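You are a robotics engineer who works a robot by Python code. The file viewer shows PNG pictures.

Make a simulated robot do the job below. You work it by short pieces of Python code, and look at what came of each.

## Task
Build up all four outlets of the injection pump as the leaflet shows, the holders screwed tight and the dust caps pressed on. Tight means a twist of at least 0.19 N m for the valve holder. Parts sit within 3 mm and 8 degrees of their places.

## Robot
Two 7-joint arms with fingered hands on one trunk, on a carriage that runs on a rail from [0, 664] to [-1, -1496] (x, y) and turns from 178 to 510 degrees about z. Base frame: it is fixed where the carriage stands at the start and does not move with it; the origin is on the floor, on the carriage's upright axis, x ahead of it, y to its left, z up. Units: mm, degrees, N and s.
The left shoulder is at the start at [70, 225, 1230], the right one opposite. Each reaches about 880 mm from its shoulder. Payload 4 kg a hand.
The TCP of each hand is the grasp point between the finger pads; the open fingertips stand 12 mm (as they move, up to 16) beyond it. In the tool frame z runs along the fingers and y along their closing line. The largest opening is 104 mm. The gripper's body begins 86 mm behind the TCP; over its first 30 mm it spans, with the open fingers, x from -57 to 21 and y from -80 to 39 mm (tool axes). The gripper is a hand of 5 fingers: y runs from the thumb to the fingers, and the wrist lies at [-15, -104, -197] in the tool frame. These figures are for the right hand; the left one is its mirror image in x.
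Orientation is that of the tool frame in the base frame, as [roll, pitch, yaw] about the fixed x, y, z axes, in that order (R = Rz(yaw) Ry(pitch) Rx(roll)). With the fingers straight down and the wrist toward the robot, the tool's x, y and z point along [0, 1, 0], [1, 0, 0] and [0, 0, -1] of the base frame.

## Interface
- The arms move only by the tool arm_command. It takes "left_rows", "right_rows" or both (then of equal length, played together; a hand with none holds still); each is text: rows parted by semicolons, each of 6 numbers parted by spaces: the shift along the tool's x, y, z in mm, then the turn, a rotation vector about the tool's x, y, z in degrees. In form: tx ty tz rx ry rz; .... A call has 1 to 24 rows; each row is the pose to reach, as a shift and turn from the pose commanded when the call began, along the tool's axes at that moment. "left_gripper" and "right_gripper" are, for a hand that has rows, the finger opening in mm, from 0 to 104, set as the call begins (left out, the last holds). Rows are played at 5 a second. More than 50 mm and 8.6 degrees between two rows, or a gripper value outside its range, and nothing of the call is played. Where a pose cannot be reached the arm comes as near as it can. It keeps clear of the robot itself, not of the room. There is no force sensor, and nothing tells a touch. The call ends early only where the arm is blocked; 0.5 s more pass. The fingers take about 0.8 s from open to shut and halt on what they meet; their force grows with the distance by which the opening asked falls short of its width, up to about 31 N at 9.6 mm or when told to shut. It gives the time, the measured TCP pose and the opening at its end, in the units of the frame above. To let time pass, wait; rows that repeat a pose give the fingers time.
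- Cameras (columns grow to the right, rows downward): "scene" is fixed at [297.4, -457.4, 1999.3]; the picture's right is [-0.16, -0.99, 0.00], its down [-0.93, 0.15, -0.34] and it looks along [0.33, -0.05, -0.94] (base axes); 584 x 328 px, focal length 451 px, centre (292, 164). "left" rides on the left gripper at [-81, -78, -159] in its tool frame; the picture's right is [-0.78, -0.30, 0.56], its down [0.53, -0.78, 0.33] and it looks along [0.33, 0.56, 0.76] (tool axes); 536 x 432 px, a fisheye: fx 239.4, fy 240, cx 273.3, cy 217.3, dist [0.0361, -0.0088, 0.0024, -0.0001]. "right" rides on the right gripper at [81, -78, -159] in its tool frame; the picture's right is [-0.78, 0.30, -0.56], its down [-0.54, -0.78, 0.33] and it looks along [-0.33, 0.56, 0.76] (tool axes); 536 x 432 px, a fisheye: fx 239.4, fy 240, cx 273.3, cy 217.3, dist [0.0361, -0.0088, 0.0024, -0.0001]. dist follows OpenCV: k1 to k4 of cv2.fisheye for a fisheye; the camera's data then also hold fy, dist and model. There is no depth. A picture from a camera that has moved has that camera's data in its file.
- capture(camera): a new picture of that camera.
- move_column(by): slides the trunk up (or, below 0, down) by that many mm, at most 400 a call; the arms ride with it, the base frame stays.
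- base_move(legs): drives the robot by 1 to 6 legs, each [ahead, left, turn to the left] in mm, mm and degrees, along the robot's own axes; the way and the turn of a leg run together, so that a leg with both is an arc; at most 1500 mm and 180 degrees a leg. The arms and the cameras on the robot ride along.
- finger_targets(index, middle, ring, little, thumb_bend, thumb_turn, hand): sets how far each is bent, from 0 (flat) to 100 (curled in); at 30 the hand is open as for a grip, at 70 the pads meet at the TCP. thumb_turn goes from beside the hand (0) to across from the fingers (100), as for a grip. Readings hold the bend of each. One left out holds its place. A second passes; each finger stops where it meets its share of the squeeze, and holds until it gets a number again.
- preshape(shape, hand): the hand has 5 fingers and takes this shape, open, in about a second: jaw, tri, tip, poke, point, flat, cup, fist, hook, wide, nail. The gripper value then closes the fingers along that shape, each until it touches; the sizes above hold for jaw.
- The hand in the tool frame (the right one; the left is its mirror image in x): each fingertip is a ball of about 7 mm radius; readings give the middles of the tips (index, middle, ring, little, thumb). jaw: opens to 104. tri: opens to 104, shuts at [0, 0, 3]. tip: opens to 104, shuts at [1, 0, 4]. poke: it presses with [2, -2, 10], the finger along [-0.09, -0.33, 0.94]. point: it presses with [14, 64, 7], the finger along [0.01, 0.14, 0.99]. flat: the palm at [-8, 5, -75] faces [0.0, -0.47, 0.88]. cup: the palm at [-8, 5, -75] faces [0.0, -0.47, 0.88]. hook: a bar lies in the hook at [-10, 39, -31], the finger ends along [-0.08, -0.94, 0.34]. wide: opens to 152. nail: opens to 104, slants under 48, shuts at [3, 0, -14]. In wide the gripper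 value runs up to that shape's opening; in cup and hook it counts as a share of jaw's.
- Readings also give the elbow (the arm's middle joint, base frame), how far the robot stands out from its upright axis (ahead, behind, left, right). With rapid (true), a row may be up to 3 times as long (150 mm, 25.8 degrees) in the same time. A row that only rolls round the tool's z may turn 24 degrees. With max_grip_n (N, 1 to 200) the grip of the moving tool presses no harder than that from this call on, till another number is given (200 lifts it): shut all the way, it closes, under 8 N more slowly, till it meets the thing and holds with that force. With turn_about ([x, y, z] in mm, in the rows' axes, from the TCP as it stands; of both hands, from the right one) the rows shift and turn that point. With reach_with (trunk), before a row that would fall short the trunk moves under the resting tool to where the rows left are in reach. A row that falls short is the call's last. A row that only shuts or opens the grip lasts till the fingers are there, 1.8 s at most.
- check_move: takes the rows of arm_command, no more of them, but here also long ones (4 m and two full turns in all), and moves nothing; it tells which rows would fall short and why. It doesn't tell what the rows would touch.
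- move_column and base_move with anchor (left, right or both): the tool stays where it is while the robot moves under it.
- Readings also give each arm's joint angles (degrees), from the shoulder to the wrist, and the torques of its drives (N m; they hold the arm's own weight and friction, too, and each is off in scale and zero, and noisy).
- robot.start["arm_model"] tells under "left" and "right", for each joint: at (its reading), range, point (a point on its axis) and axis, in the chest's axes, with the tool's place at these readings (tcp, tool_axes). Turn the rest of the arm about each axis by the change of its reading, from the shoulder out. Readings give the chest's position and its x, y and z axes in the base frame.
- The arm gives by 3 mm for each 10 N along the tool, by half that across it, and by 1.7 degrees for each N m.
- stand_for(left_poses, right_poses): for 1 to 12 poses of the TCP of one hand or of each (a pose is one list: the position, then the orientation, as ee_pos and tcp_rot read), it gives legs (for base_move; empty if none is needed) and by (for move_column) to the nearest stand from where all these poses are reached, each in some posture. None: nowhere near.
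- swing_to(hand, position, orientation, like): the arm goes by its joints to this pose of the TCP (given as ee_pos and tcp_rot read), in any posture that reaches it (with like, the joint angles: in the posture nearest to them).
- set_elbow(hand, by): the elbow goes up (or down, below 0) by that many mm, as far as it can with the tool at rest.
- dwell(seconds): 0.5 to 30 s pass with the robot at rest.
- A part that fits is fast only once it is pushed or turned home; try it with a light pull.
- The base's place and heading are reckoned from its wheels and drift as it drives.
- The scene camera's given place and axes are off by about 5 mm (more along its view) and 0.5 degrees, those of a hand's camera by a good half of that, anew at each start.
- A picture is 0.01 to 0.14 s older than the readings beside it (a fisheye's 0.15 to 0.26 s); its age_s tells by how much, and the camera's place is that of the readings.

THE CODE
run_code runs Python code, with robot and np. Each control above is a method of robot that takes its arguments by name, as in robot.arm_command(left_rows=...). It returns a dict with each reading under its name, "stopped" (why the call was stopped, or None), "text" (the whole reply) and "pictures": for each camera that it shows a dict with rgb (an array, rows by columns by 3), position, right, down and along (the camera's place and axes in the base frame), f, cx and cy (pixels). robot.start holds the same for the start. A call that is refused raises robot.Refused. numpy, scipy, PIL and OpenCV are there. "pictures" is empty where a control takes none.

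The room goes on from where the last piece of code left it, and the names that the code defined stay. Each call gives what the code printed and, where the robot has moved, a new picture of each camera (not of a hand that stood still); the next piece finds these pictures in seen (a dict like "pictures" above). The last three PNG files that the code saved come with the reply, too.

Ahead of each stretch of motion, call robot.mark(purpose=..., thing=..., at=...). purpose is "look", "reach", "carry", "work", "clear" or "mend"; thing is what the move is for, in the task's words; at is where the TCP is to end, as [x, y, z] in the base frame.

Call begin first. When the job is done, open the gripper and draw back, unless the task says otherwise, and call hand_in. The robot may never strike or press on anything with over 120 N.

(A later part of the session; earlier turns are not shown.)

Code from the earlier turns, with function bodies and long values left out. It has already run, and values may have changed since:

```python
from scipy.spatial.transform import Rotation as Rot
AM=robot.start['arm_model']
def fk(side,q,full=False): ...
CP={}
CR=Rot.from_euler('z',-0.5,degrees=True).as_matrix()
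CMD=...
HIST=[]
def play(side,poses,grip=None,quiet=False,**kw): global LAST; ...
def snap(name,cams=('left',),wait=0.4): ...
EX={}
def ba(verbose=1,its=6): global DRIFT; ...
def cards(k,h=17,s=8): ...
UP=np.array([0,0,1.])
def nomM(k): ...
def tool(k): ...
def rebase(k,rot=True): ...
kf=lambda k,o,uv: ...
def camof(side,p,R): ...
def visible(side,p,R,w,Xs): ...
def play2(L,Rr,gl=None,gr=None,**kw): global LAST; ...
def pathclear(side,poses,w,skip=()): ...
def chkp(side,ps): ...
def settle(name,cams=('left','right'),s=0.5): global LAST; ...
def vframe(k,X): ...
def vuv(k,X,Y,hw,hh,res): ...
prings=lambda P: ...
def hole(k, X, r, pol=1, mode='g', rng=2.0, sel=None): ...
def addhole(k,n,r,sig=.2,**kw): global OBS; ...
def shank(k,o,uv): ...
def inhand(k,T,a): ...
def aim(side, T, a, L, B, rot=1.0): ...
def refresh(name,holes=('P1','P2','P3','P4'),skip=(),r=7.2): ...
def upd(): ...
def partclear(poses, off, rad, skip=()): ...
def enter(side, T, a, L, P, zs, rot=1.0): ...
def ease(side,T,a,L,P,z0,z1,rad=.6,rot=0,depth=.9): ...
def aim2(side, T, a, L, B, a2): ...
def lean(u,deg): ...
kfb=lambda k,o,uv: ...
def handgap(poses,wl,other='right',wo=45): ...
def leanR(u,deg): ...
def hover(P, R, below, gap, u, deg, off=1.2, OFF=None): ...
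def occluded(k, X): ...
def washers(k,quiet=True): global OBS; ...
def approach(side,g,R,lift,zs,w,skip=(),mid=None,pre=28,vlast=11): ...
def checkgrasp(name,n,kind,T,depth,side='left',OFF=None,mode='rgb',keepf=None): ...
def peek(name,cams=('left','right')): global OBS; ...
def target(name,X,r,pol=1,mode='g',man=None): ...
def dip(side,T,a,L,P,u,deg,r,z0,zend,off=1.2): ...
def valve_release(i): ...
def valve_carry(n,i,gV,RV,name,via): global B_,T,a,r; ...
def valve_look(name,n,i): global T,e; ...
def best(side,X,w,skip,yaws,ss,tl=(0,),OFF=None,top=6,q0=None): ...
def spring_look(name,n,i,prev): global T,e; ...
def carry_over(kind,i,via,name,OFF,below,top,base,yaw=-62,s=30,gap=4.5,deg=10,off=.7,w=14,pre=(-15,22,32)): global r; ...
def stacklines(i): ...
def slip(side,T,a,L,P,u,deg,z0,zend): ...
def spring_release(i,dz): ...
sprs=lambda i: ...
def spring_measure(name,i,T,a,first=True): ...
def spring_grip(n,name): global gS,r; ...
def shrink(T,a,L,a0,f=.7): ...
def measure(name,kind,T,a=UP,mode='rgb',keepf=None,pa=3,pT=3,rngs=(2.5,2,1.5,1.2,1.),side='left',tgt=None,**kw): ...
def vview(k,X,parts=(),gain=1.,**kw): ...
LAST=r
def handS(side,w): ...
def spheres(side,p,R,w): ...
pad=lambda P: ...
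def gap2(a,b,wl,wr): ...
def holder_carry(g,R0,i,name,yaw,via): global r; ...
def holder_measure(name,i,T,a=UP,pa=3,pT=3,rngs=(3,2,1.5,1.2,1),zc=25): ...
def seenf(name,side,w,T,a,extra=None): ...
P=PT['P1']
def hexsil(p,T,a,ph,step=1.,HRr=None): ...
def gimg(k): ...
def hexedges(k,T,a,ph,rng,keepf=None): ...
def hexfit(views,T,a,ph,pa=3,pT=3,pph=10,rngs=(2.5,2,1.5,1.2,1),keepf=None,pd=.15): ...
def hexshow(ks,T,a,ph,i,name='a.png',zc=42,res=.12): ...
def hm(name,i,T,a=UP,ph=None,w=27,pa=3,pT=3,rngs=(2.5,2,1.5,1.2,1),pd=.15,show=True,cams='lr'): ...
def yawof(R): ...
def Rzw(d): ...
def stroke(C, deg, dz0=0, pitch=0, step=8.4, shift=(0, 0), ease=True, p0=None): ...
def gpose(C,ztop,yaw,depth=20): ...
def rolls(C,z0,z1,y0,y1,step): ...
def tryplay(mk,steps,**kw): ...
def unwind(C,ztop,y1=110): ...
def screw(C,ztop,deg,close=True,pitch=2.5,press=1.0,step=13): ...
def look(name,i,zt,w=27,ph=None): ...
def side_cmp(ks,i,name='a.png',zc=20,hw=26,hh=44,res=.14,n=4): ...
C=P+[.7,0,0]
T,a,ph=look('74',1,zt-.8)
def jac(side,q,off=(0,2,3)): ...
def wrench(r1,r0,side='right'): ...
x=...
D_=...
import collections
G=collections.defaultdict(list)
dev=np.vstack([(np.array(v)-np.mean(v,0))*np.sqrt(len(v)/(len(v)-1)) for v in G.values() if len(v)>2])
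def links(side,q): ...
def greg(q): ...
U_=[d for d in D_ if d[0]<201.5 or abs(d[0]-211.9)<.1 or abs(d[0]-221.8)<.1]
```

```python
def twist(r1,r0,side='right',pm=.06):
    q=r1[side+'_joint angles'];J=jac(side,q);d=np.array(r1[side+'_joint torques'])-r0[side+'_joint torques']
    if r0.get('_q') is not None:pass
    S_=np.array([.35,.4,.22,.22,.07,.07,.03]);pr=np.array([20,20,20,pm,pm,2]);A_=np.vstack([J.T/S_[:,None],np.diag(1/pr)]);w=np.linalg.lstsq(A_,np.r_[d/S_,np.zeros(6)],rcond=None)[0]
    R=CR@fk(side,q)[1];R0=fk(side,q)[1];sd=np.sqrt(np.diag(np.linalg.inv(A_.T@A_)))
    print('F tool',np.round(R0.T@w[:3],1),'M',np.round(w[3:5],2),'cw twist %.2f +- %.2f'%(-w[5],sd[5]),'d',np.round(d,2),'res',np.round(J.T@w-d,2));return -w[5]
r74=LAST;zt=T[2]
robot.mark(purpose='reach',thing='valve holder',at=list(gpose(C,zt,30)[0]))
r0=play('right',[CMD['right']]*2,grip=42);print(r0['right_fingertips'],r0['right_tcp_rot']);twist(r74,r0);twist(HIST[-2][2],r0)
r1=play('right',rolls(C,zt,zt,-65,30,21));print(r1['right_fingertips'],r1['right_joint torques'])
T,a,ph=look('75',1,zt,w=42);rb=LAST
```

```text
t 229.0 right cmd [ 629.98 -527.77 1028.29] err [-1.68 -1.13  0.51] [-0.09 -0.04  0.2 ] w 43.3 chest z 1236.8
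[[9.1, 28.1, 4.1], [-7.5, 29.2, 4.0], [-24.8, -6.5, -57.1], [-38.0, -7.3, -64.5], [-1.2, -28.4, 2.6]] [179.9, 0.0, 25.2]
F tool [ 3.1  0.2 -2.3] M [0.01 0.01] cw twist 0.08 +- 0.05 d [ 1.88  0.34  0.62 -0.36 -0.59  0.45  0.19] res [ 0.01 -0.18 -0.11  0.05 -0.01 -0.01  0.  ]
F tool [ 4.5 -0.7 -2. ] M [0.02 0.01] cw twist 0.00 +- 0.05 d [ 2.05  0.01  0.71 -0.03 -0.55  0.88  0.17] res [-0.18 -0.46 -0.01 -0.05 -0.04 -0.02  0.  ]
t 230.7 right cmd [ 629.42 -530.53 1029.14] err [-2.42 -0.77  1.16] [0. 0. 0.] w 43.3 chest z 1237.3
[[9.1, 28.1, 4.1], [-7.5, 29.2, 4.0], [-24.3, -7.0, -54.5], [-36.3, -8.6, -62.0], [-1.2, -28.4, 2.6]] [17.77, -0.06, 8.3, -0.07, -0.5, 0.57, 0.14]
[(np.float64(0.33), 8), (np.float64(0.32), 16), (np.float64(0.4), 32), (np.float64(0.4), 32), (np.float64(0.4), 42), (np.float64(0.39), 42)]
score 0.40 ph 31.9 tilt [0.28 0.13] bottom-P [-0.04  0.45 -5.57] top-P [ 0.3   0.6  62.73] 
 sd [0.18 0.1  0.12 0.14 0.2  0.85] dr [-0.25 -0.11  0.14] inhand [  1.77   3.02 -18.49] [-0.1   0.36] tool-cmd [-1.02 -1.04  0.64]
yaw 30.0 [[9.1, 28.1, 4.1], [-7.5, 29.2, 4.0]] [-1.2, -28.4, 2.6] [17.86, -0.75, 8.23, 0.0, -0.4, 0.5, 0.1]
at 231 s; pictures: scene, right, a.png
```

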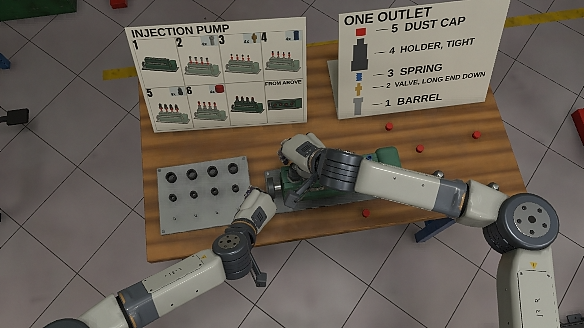

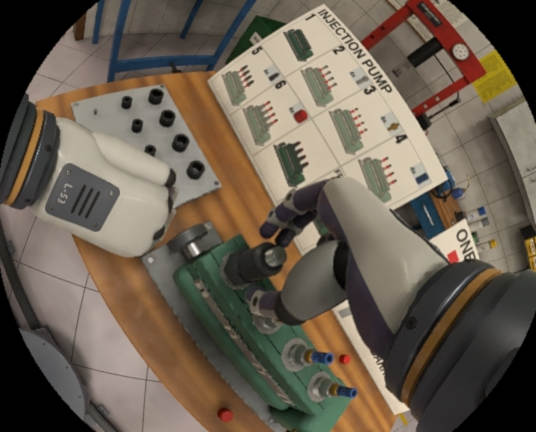

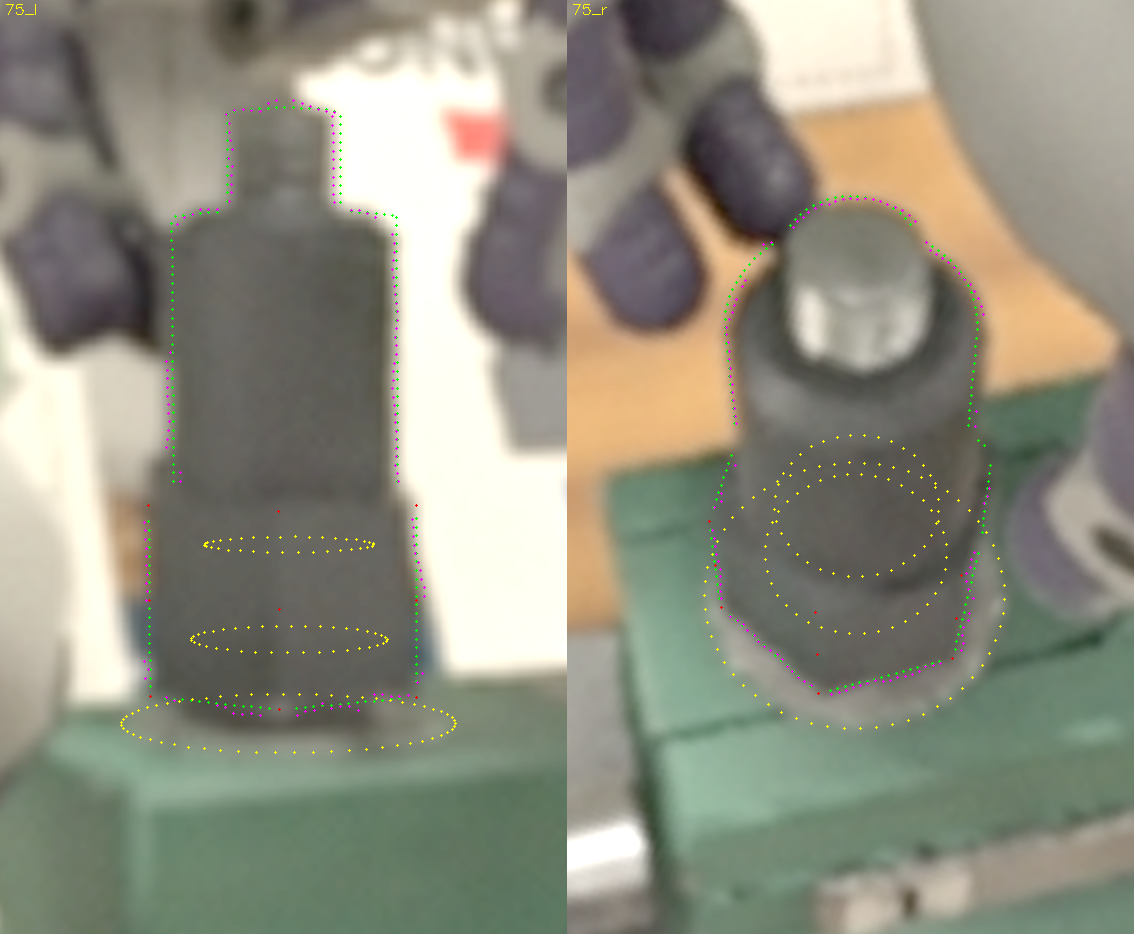

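```python
C=P+[1.4,1.5,0];zt=P[2]+63.0
robot.mark(purpose='work',thing='valve holder',at=list(gpose(C,zt,0)[0]))
def tips(r):return [r['right_fingertips'][j] for j in(0,1,4)]
r=play('right',[gpose(C,zt,30)]*4,grip=0);print(tips(r),r['right_bend']);twist(r,rb);RS=[r]
for y in(22,14,6):
    r=play('right',[gpose(C,zt,y)]);print(y,tips(r));twist(r,rb);RS.append(r);snap('s%d'%y,('left','right'),0)
T,a,ph=look('76',1,zt);twist(LAST,rb)
```

```text
t 232.4 right cmd [ 630.12 -529.03 1028.22] err [-0.62 -0.57  1.38] [ 0.   0.  -0.4] w 21.4 chest z 1237.3
[[9.3, 18.2, 5.0], [-7.5, 17.5, 4.1], [-0.8, -19.0, 2.9]] [61.0, 62.0, 95.0, 97.0, 61.0, 100.0]
F tool [-0.4 -1.8  0.2] M [0.01 0.01] cw twist -0.04 +- 0.05 d [-0.16  0.34 -0.52  0.13  0.21 -0.29 -0.06] res [-0.24 -0.05  0.12  0.1  -0.03 -0.02  0.  ]
t 233.1 right cmd [ 629.98 -528.81 1028.22] err [ 0.82 -2.99  1.28] [ 0.11 -0.28 -0.3 ] w 17.3 chest z 1236.3
22 [[10.3, 15.9, 4.1], [-6.2, 15.9, 3.4], [-0.8, -18.3, 2.2]]
F tool [ 1.9 -2.6 -0.6] M [-0.03 -0.03] cw twist 0.03 +- 0.05 d [ 0.38 -1.67 -0.21  1.44  0.52  0.06  0.05] res [-0.67  0.41  0.41 -0.19  0.04  0.01 -0.01]
t 233.8 right cmd [ 629.87 -528.56 1028.22] err [-0.37 -1.14  0.28] [ 0.07 -0.29  0.1 ] w 15.7 chest z 1236.3
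14 [[10.3, 15.9, 4.1], [-8.4, 16.1, 4.2], [-2.5, -17.9, 2.4]]
F tool [-2.  -3.5 -0.4] M [-0.03 -0.  ] cw twist -0.02 +- 0.05 d [-0.12  0.15 -0.68  0.24  0.31 -0.7  -0.14] res [-0.25  0.63  0.1   0.12  0.    0.03  0.  ]
t 234.6 right cmd [ 629.8  -528.31 1028.22] err [ 0.6  -2.59  0.68] [-0.08 -0.21 -0.2 ] w 15.4 chest z 1231.4
6 [[10.3, 15.9, 4.1], [-8.4, 16.1, 4.2], [0.1, -18.1, 2.9]]
F tool [-0.9 -2.2  0.1] M [-0.03 -0.04] cw twist 0.08 +- 0.05 d [-0.87 -0.16 -0.32  0.67  0.19 -0.43 -0.01] res [ 0.41  0.33 -0.08 -0.32  0.09  0.05 -0.  ]
[(np.float64(0.46), 15), (np.float64(0.46), 16), (np.float64(0.46), 16), (np.float64(0.46), 16), (np.float64(0.35), 59), (np.float64(0.44), 14)]
score 0.46 ph 15.5 tilt [ 0.05 -0.02] bottom-P [-0.44  0.73 -5.29] top-P [-0.38  0.71 63.01] 
 sd [0.2  0.13 0.13 0.15 0.2  0.89] dr [ 0.18 -0.04  0.14] inhand [  2.01  -0.1  -19.87] [-0.12  0.11] tool-cmd [-0.01 -2.14  0.45]
yaw 6.0 [[10.3, 15.9, 4.1], [-8.4, 16.1, 4.2]] [0.1, -18.1, 2.9] [17.21, -1.43, 7.51, 0.76, -0.05, 0.24, 0.06]
F tool [-0.3 -2.1  0.8] M [-0.03 -0.03] cw twist 0.02 +- 0.05 d [-0.65 -0.68 -0.72  0.76  0.35 -0.26 -0.04] res [-0.2   0.41  0.2  -0.18  0.05  0.02 -0.  ]
at 235 s; pictures: scene, right, a.png
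```

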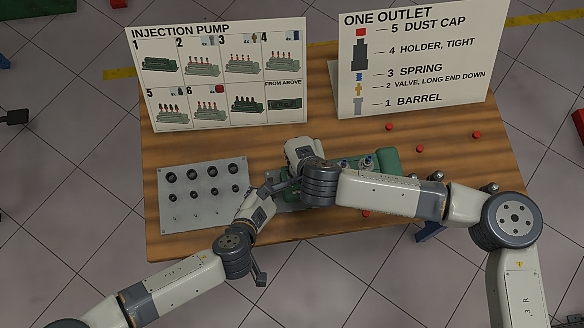

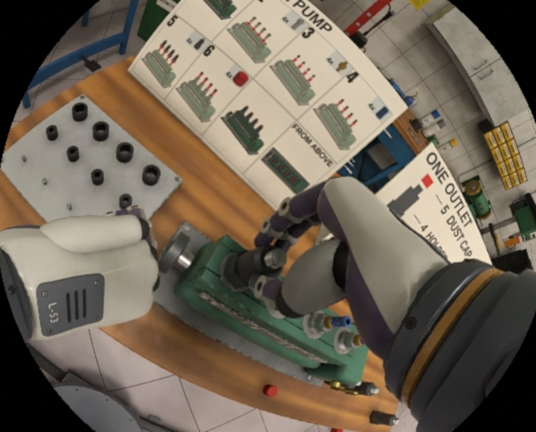

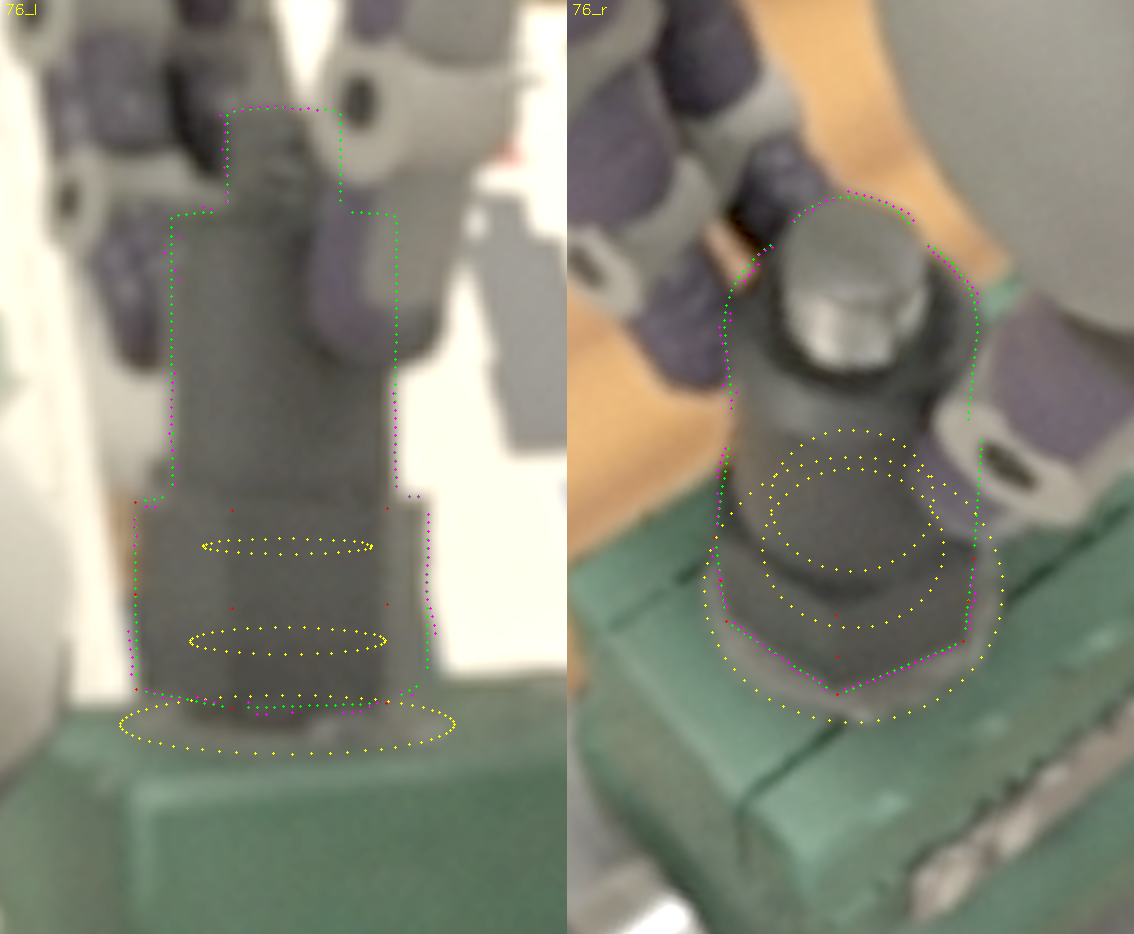

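```python
for k in ['s22','s14','s6']:
    for c in 'lr':cards(k+'_'+c)
ba(0)
ks=['69_l','71_l','73_l','74_l','75_l','s22_l','s14_l','s6_l','76_l']
side_cmp(ks,1,'b.png',zc=8,hw=24,hh=22,res=.11,n=3)
for k in ks:print(k,CP[k]['position'],EX[k] if k in EX else None)
```

```text
69_l [ 401.62 -420.62 1019.66] [ 0.2   0.04 -0.03  0.04  0.    0.01]
71_l [ 402.52 -419.15 1019.71] [-0.08  0.21  0.09  0.01 -0.01  0.03]
73_l [ 402.43 -419.25 1019.91] [ 0.   -0.2   0.3  -0.04 -0.04 -0.01]
74_l [ 402.61 -419.56 1019.9 ] [ 0.49 -0.11 -0.   -0.05 -0.01  0.01]
75_l [ 402.81 -419.31 1019.94] [ 0.18 -0.16  0.34 -0.03 -0.04 -0.01]
s22_l [ 403.75 -419.86 1019.91] [-0.87  0.3   0.1  -0.01 -0.01  0.  ]
s14_l [ 403.63 -419.61 1019.9 ] [-0.79  0.35 -0.   -0.01  0.    0.01]
s6_l [ 403.22 -420.11 1019.91] [-1.1   0.25 -0.19 -0.03  0.02  0.01]
76_l [ 403.48 -420.22 1019.91] [-0.84  0.04  0.01 -0.02 -0.01 -0.01]
at 235 s; pictures: b.png
```

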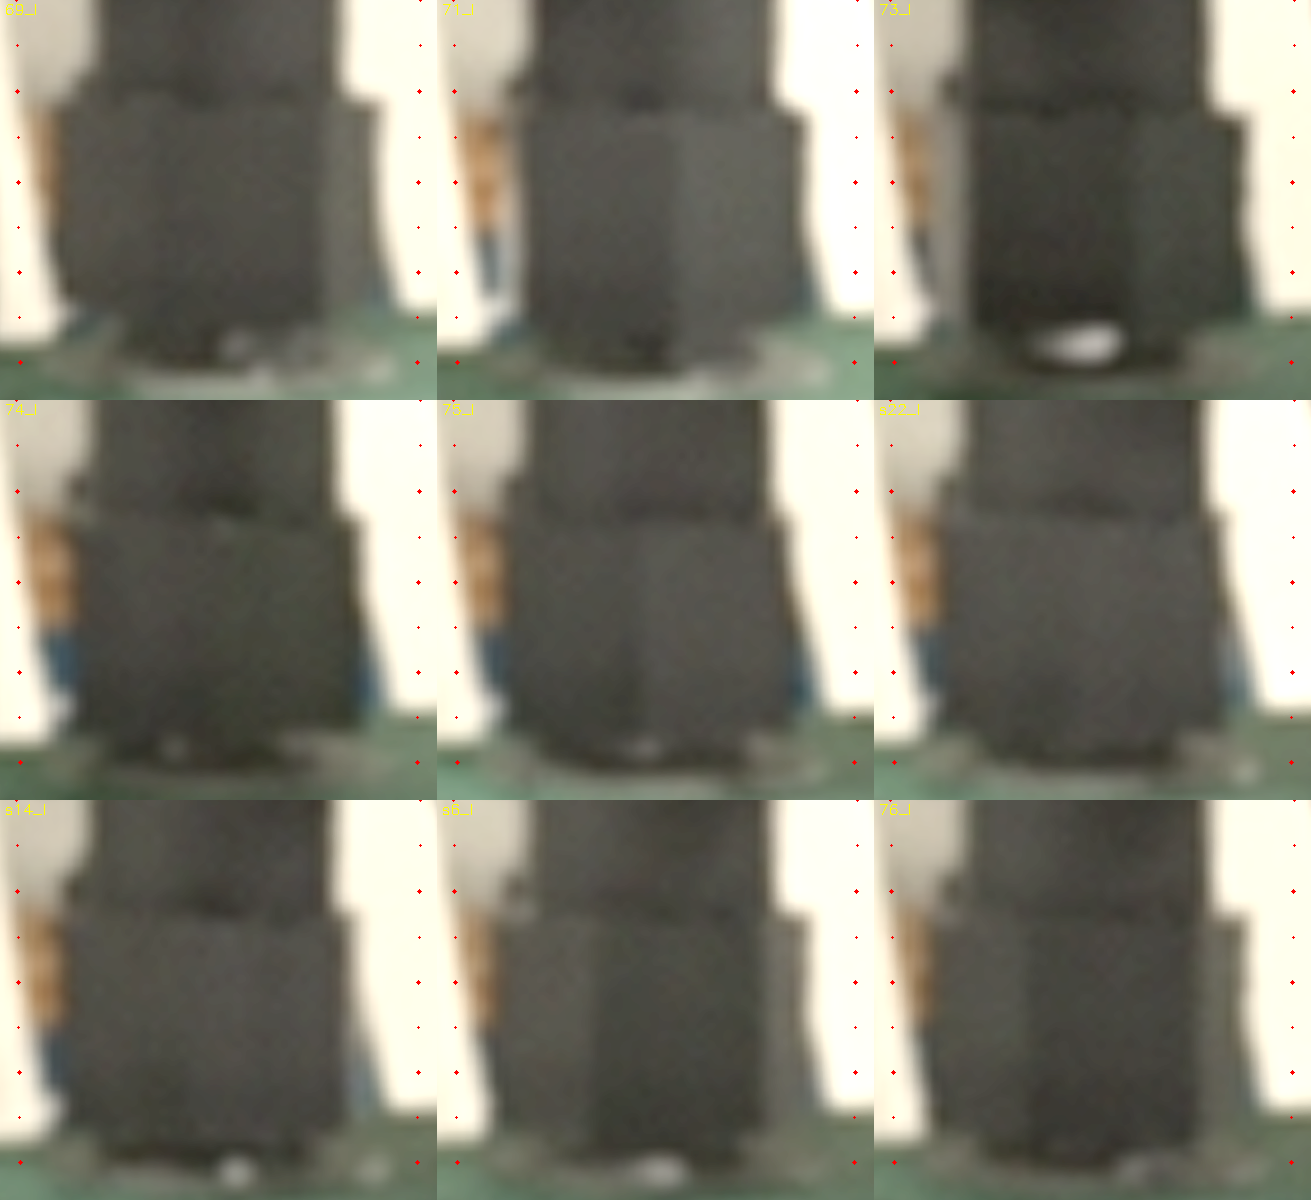

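```python
C=P+[1.0,1.8,0]
r=screw(C,zt,70,close=False,pitch=1.5,press=0,step=10);print(tips(r))
T,a,ph=look('77',1,zt-.3);side_cmp(['69_l','76_l','77_l'],1,'b.png',zc=8,hw=24,hh=22,res=.11,n=3)
```

```text
t 237.1 right cmd [ 630.25 -525.99 1027.93] err [-1.75 -3.51  0.67] [-0.27  0.32  0.1 ] w 15.5 chest z 1239.5
[[9.7, 16.9, 5.1], [-12.6, 12.3, 3.5], [3.5, -18.3, 1.7]]
[(np.float64(0.33), 55), (np.float64(0.33), 56), (np.float64(0.32), 3), (np.float64(0.32), 5), (np.float64(0.34), 54), (np.float64(0.34), 54)]
score 0.34 ph 54.4 tilt [-0.11  0.27] bottom-P [ 0.28 -0.16 -5.48] top-P [ 0.14  0.16 62.82] 
 sd [0.13 0.15 0.13 0.2  0.19 1.93] dr [-0.    0.04 -0.  ] inhand [  1.29   2.16 -19.81] [-0.49 -0.01] tool-cmd [-2.55 -1.84  0.63]
yaw -64.0 [[14.0, 14.3, 4.3], [-10.7, 15.8, 4.7]] [1.2, -16.8, 1.6] [18.86, -1.52, 5.14, 0.0, -0.68, 0.19, 0.12]
at 238 s; pictures: scene, right, a.png, b.png
```

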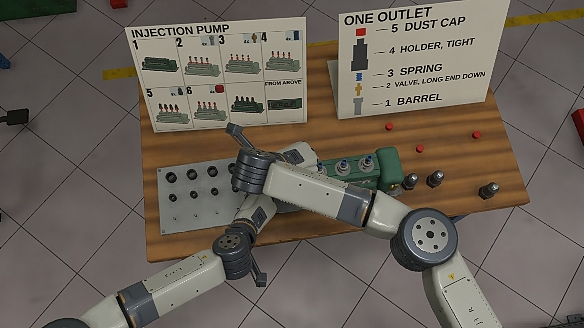

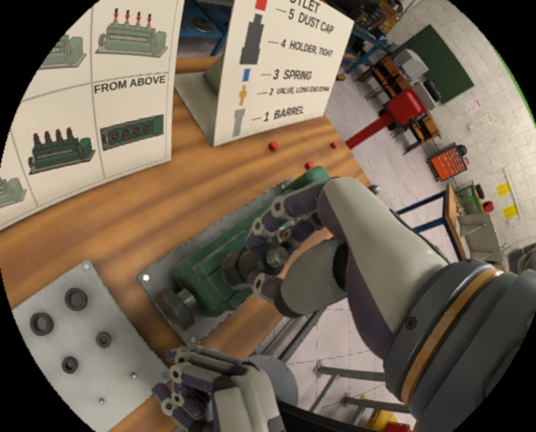

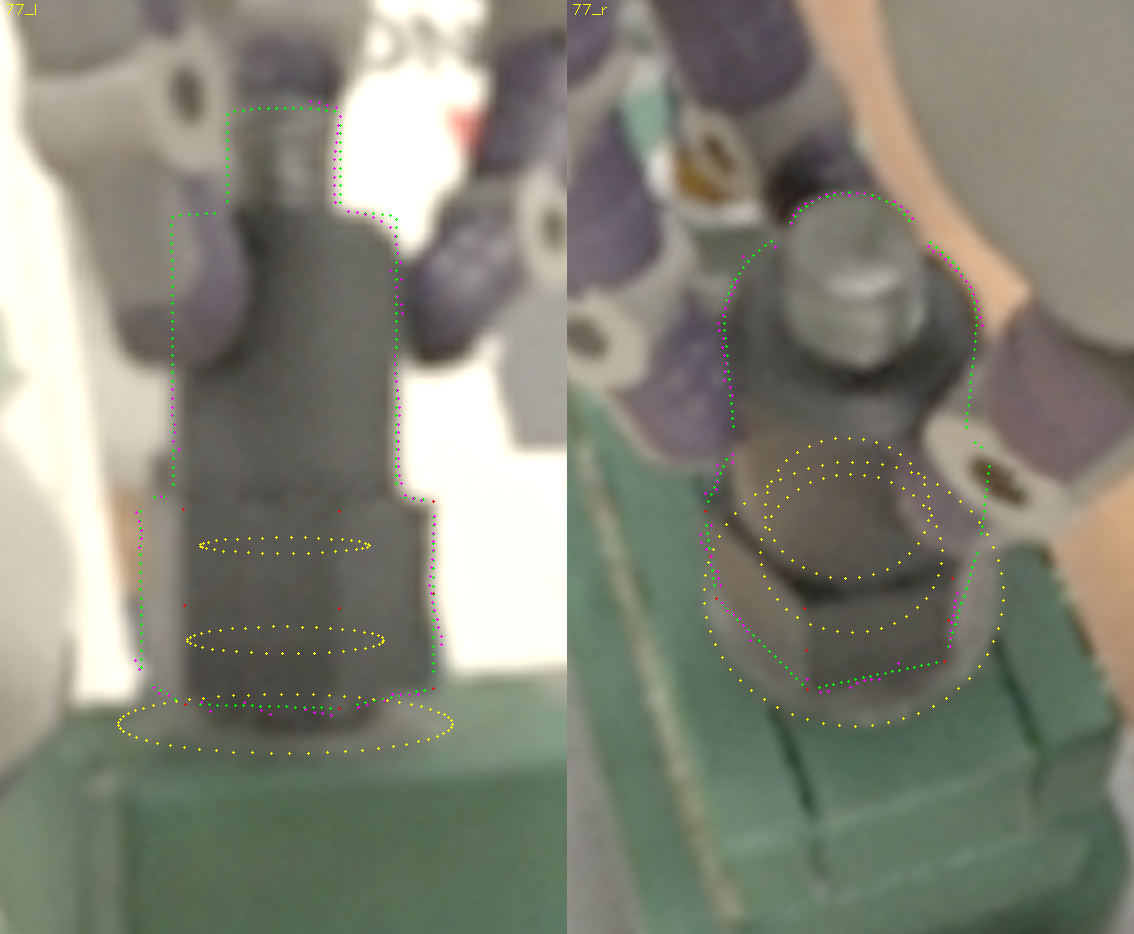

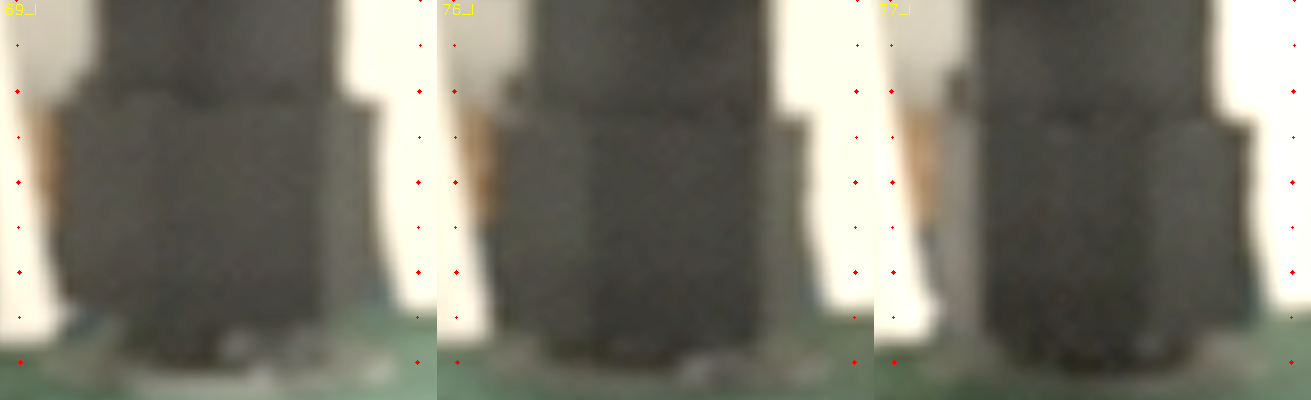

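```python
zt=P[2]+62.7;C=P+[1.3,1.7,0]
def screw(C,ztop,deg,close=4,pitch=1.5,press=0.,step=12,n=15):
    y0=yawof(CMD['right'][1]);z1=ztop-press-pitch*deg/360
    robot.mark(purpose='work',thing='valve holder',at=list(gpose(C,z1,y0-deg)[0]))
    kw=dict(grip=0,max_grip_n=n) if close else {}
    r=play('right',[gpose(C,ztop,y0)]*close+rolls(C,ztop-press,z1,y0,y0-deg,step),**kw);print(tips(r),r['right_joint torques']);return r
r=unwind(C,zt);print(r['right_joint torques'])
r=screw(C,zt,90)
T,a,ph=look('78',1,zt-.3);side_cmp(['69_l','77_l','78_l'],1,'b.png',zc=8,hw=24,hh=22,res=.11,n=3)
```

```text
t 241.3 right cmd [ 632.4  -529.43 1027.92] err [-2.5  -1.57  0.38] [0.21 0.29 0.3 ] w 42.1 chest z 1239.1
[19.62, -0.71, 5.2, 1.71, 0.68, 0.22, 0.06]
t 245.0 right cmd [ 629.85 -528.55 1027.55] err [-0.55 -0.95  0.95] [ 0.06  0.13 -0.1 ] w 20.1 chest z 1224.2
[[8.6, 16.9, 4.0], [-8.6, 16.5, 3.3], [0.3, -18.4, 3.2]] [18.23, 0.88, 7.97, -0.82, -0.8, 0.2, 0.03]
[(np.float64(0.46), 26), (np.float64(0.46), 26), (np.float64(0.47), 28), (np.float64(0.46), 28), (np.float64(0.46), 28), (np.float64(0.35), 53)]
score 0.47 ph 27.6 tilt [ 0.03 -0.14] bottom-P [-0.52  0.4  -5.95] top-P [-0.48  0.24 62.35] 
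 sd [0.18 0.12 0.13 0.15 0.19 0.78] dr [-0.24 -0.03  0.18] inhand [  0.28   0.95 -20.57] [-0.16  0.  ] tool-cmd [-1.33 -1.01 -0.25]
yaw 20.0 [[8.6, 16.9, 4.0], [-8.6, 16.5, 3.3]] [0.3, -18.4, 3.2] [18.12, 0.04, 7.97, -0.84, -0.62, 0.18, 0.02]
at 245 s; pictures: scene, right, a.png, b.png
```

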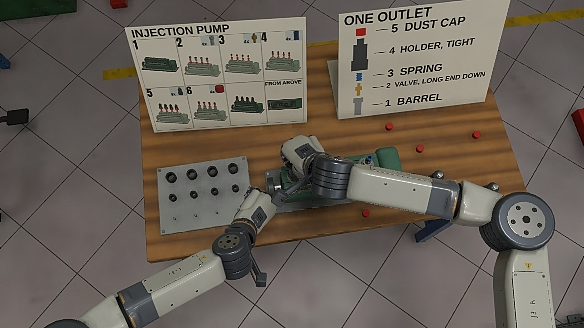

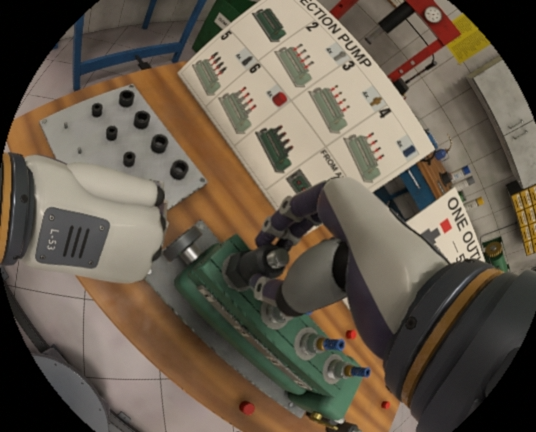

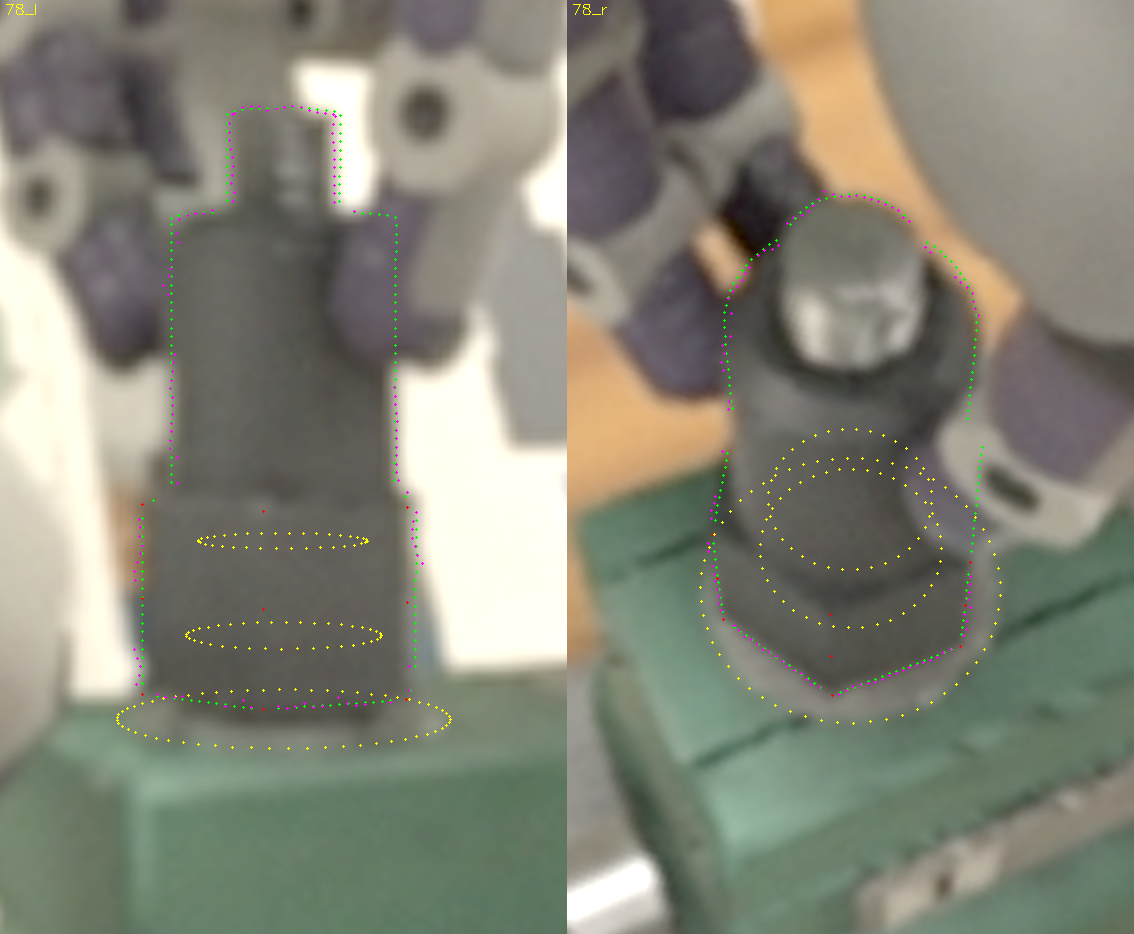

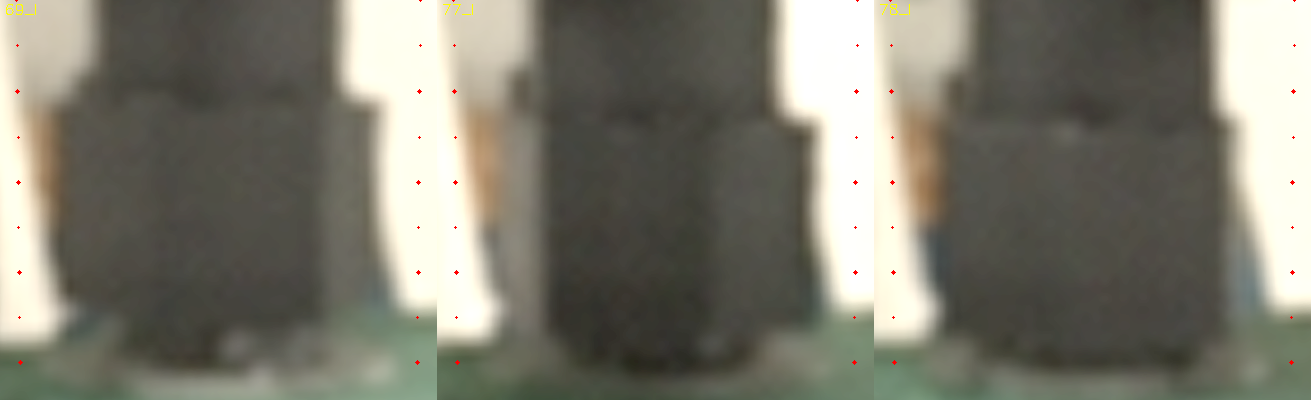

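```python
zt=P[2]+62.3
r=screw(C,zt,85,close=0)
T,a,ph=look('79',1,zt-.3);side_cmp(['69_l','78_l','79_l'],1,'b.png',zc=8,hw=24,hh=22,res=.11,n=3)
```

```text
t 247.5 right cmd [ 630.58 -526.07 1027.17] err [-0.38 -1.33  0.33] [-0.13  0.05 -0.3 ] w 20.1 chest z 1228.4
[[8.6, 16.9, 4.0], [-9.4, 18.5, 3.7], [-0.7, -17.7, 2.9]] [17.35, -2.9, 5.43, 0.53, 0.12, -0.43, 0.02]
[(np.float64(0.37), 3), (np.float64(0.37), 3), (np.float64(0.37), 3), (np.float64(0.37), 4), (np.float64(0.36), 1), (np.float64(0.37), 4)]
score 0.37 ph 2.9 tilt [ 0.21 -0.16] bottom-P [-0.38  0.6  -6.06] top-P [-0.14  0.4  62.24] 
 sd [0.13 0.15 0.14 0.18 0.18 1.07] dr [ 0.06 -0.    0.11] inhand [ -0.24   1.49 -20.28] [0.05 0.39] tool-cmd [-1.35 -1.37  0.3 ]
yaw -65.0 [[8.6, 16.9, 4.0], [-9.4, 18.5, 3.7]] [-1.3, -18.6, 3.4] [17.53, -2.19, 5.31, 0.62, 0.21, -0.39, -0.02]
at 248 s; pictures: scene, right, a.png, b.png
```

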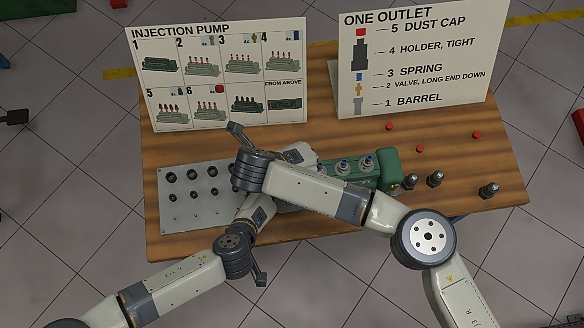

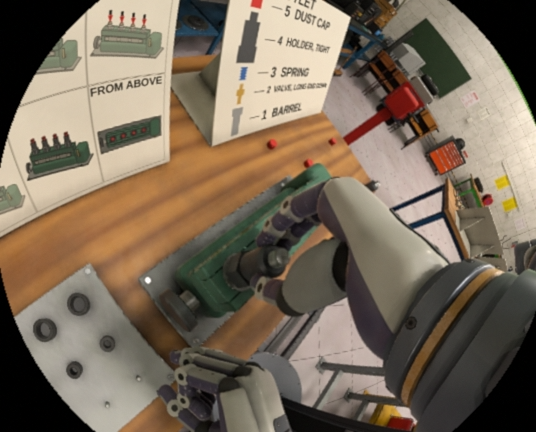

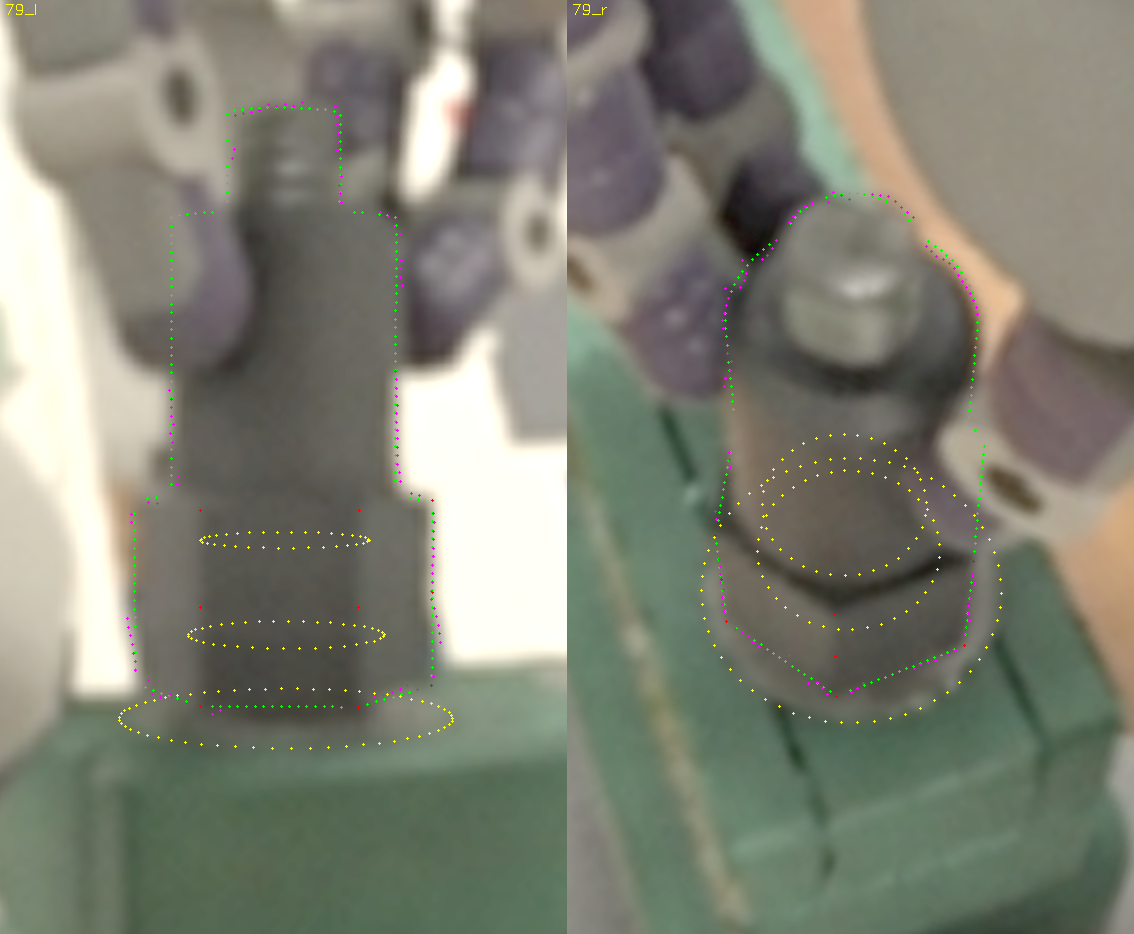

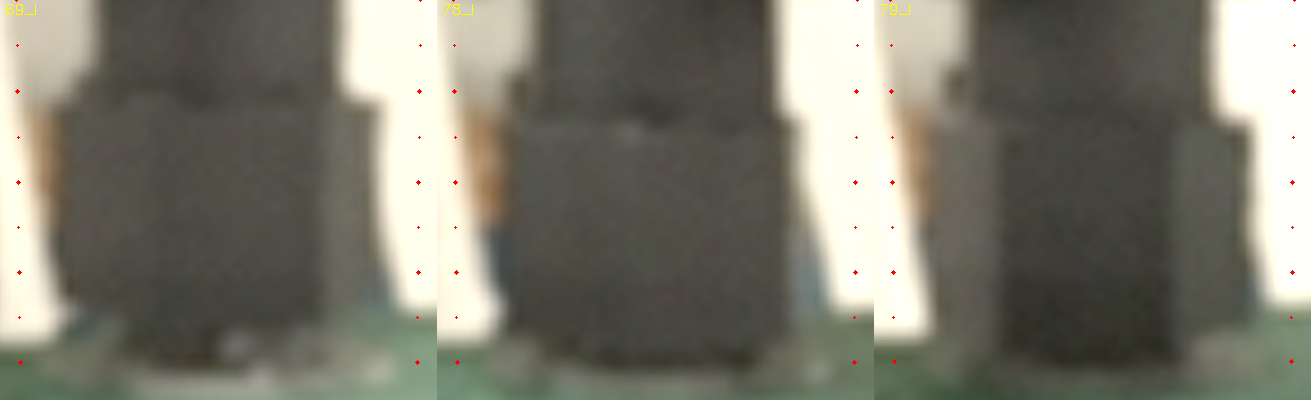

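```python
zt=P[2]+62.2
r=unwind(C,zt);r=screw(C,zt,175)
T,a,ph=look('80',1,zt-.7);side_cmp(['69_l','79_l','80_l'],1,'b.png',zc=8,hw=24,hh=22,res=.11,n=3)
```

```text
t 251.9 right cmd [ 632.4  -529.43 1027.42] err [-2.2   0.03  0.38] [0.15 0.16 0.2 ] w 42.8 chest z 1235.8
t 257.3 right cmd [ 630.58 -526.07 1026.69] err [-1.28 -1.63 -0.19] [-0.26  0.32 -0.2 ] w 22.5 chest z 1236.9
[[7.8, 17.5, 2.9], [-8.4, 17.2, 3.9], [-1.3, -18.1, 1.7]] [19.14, -1.97, 5.45, 0.3, -0.7, 0.06, 0.18]
[(np.float64(0.36), 9), (np.float64(0.36), 9), (np.float64(0.36), 9), (np.float64(0.36), 9), (np.float64(0.32), 60), (np.float64(0.36), 9)]
score 0.36 ph 9.4 tilt [-0.08 -0.11] bottom-P [-0.33  0.55 -7.54] top-P [-0.43  0.42 60.76] 
 sd [0.13 0.16 0.13 0.19 0.18 1.06] dr [0.06 0.05 0.05] inhand [  0.31   1.06 -18.98] [-0.57  0.05] tool-cmd [-2.06 -1.95  0.61]
yaw -65.0 [[7.8, 17.5, 2.9], [-8.4, 17.2, 3.9]] [0.1, -17.7, 1.2] [19.6, -1.58, 5.61, 0.58, -0.72, 0.16, 0.19]
at 258 s; pictures: scene, a.png, b.png
```

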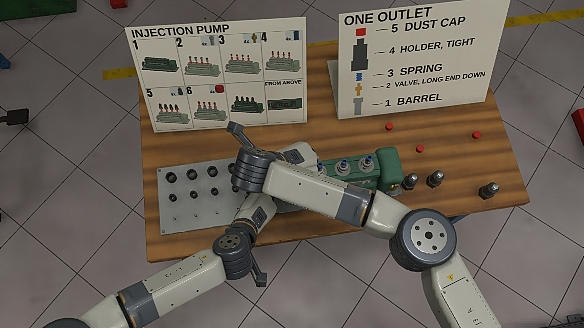

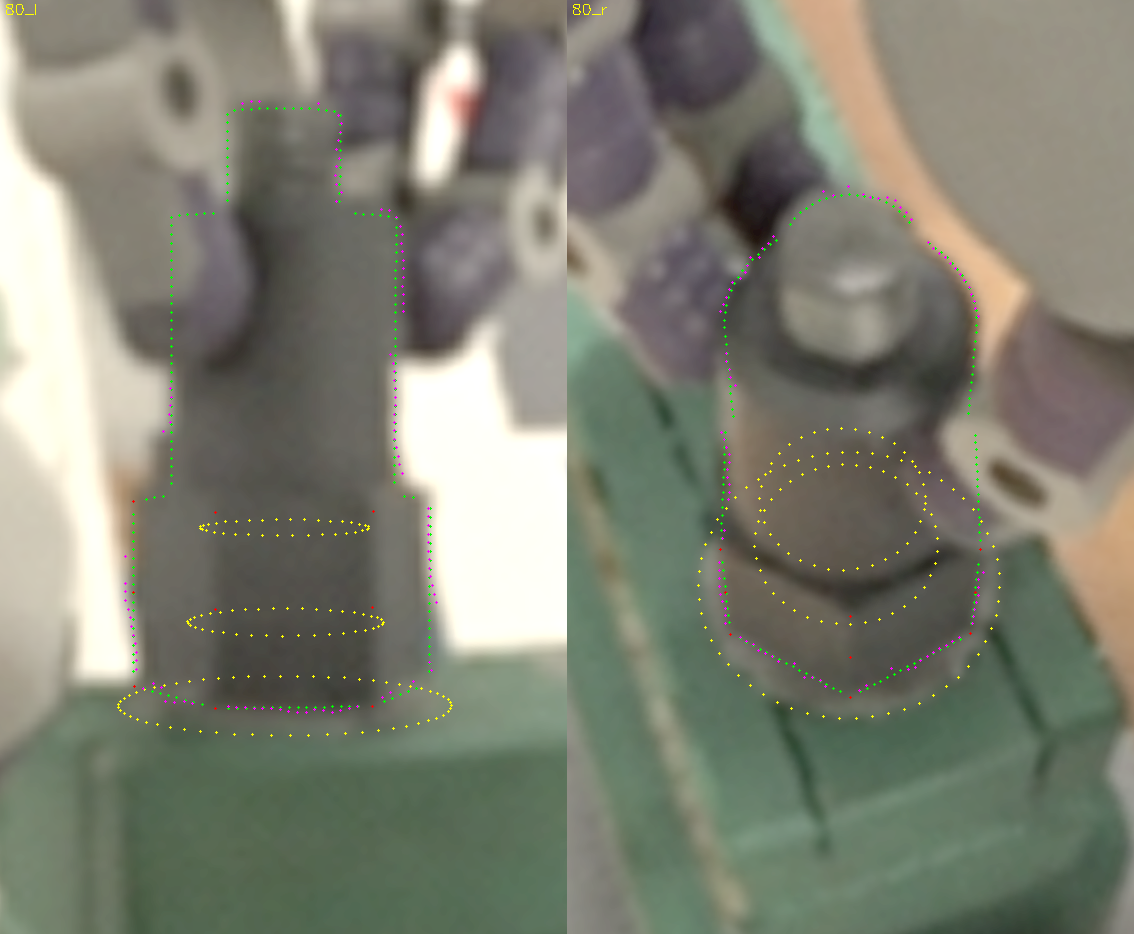

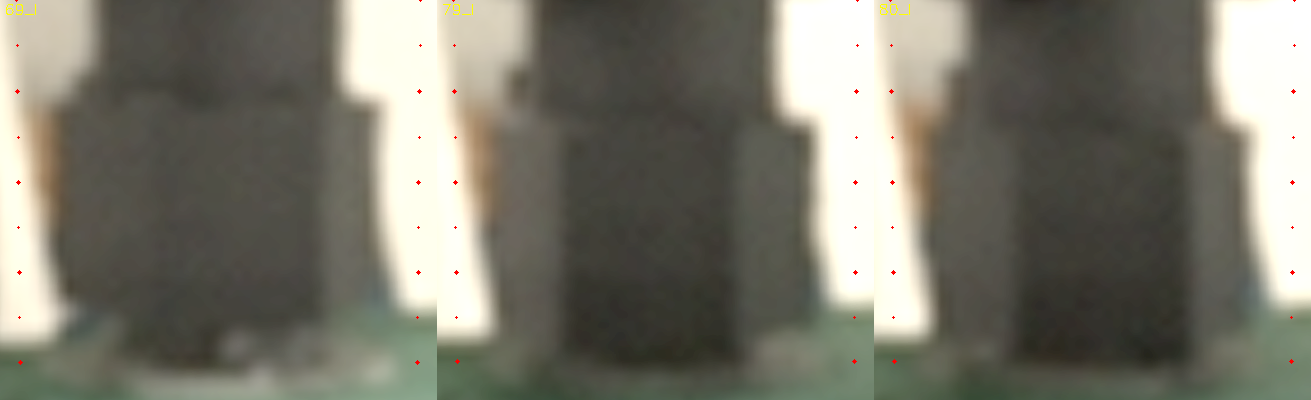

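```python
zt=P[2]+61.1
r=unwind(C,zt);r=screw(C,zt,175)
T,a,ph=look('81',1,zt-.7);side_cmp(['69_l','80_l','81_l'],1,'b.png',zc=8,hw=24,hh=22,res=.11,n=3)
```

```text
t 261.4 right cmd [ 632.4  -529.43 1026.32] err [-2.4  -1.07  1.08] [ 0.34  0.23 -0.  ] w 42.6 chest z 1244.8
t 267.0 right cmd [ 630.58 -526.07 1025.59] err [-1.38 -2.43  1.21] [-0.27  0.1  -0.2 ] w 22.5 chest z 1248.9
[[8.7, 17.1, 5.0], [-8.9, 15.9, 3.0], [-0.2, -17.9, 2.0]] [19.09, -2.03, 5.28, 0.41, -0.99, 0.14, 0.21]
[(np.float64(0.38), 13), (np.float64(0.38), 13), (np.float64(0.38), 13), (np.float64(0.37), 14), (np.float64(0.3), 55), (np.float64(0.29), 3)]
score 0.38 ph 13.3 tilt [ 0.15 -0.25] bottom-P [-0.22  0.58 -7.57] top-P [-0.03  0.27 60.72] 
 sd [0.13 0.16 0.13 0.19 0.18 0.96] dr [ 0.17 -0.03  0.08] inhand [  0.65   1.05 -19.26] [-0.25  0.43] tool-cmd [-1.91 -2.27  1.41]
yaw -65.0 [[9.2, 18.0, 4.4], [-10.3, 15.4, 3.6]] [-0.2, -17.9, 2.0] [18.89, -1.83, 5.68, 0.88, -0.54, 0.15, 0.1]
at 267 s; pictures: scene, a.png, b.png
```

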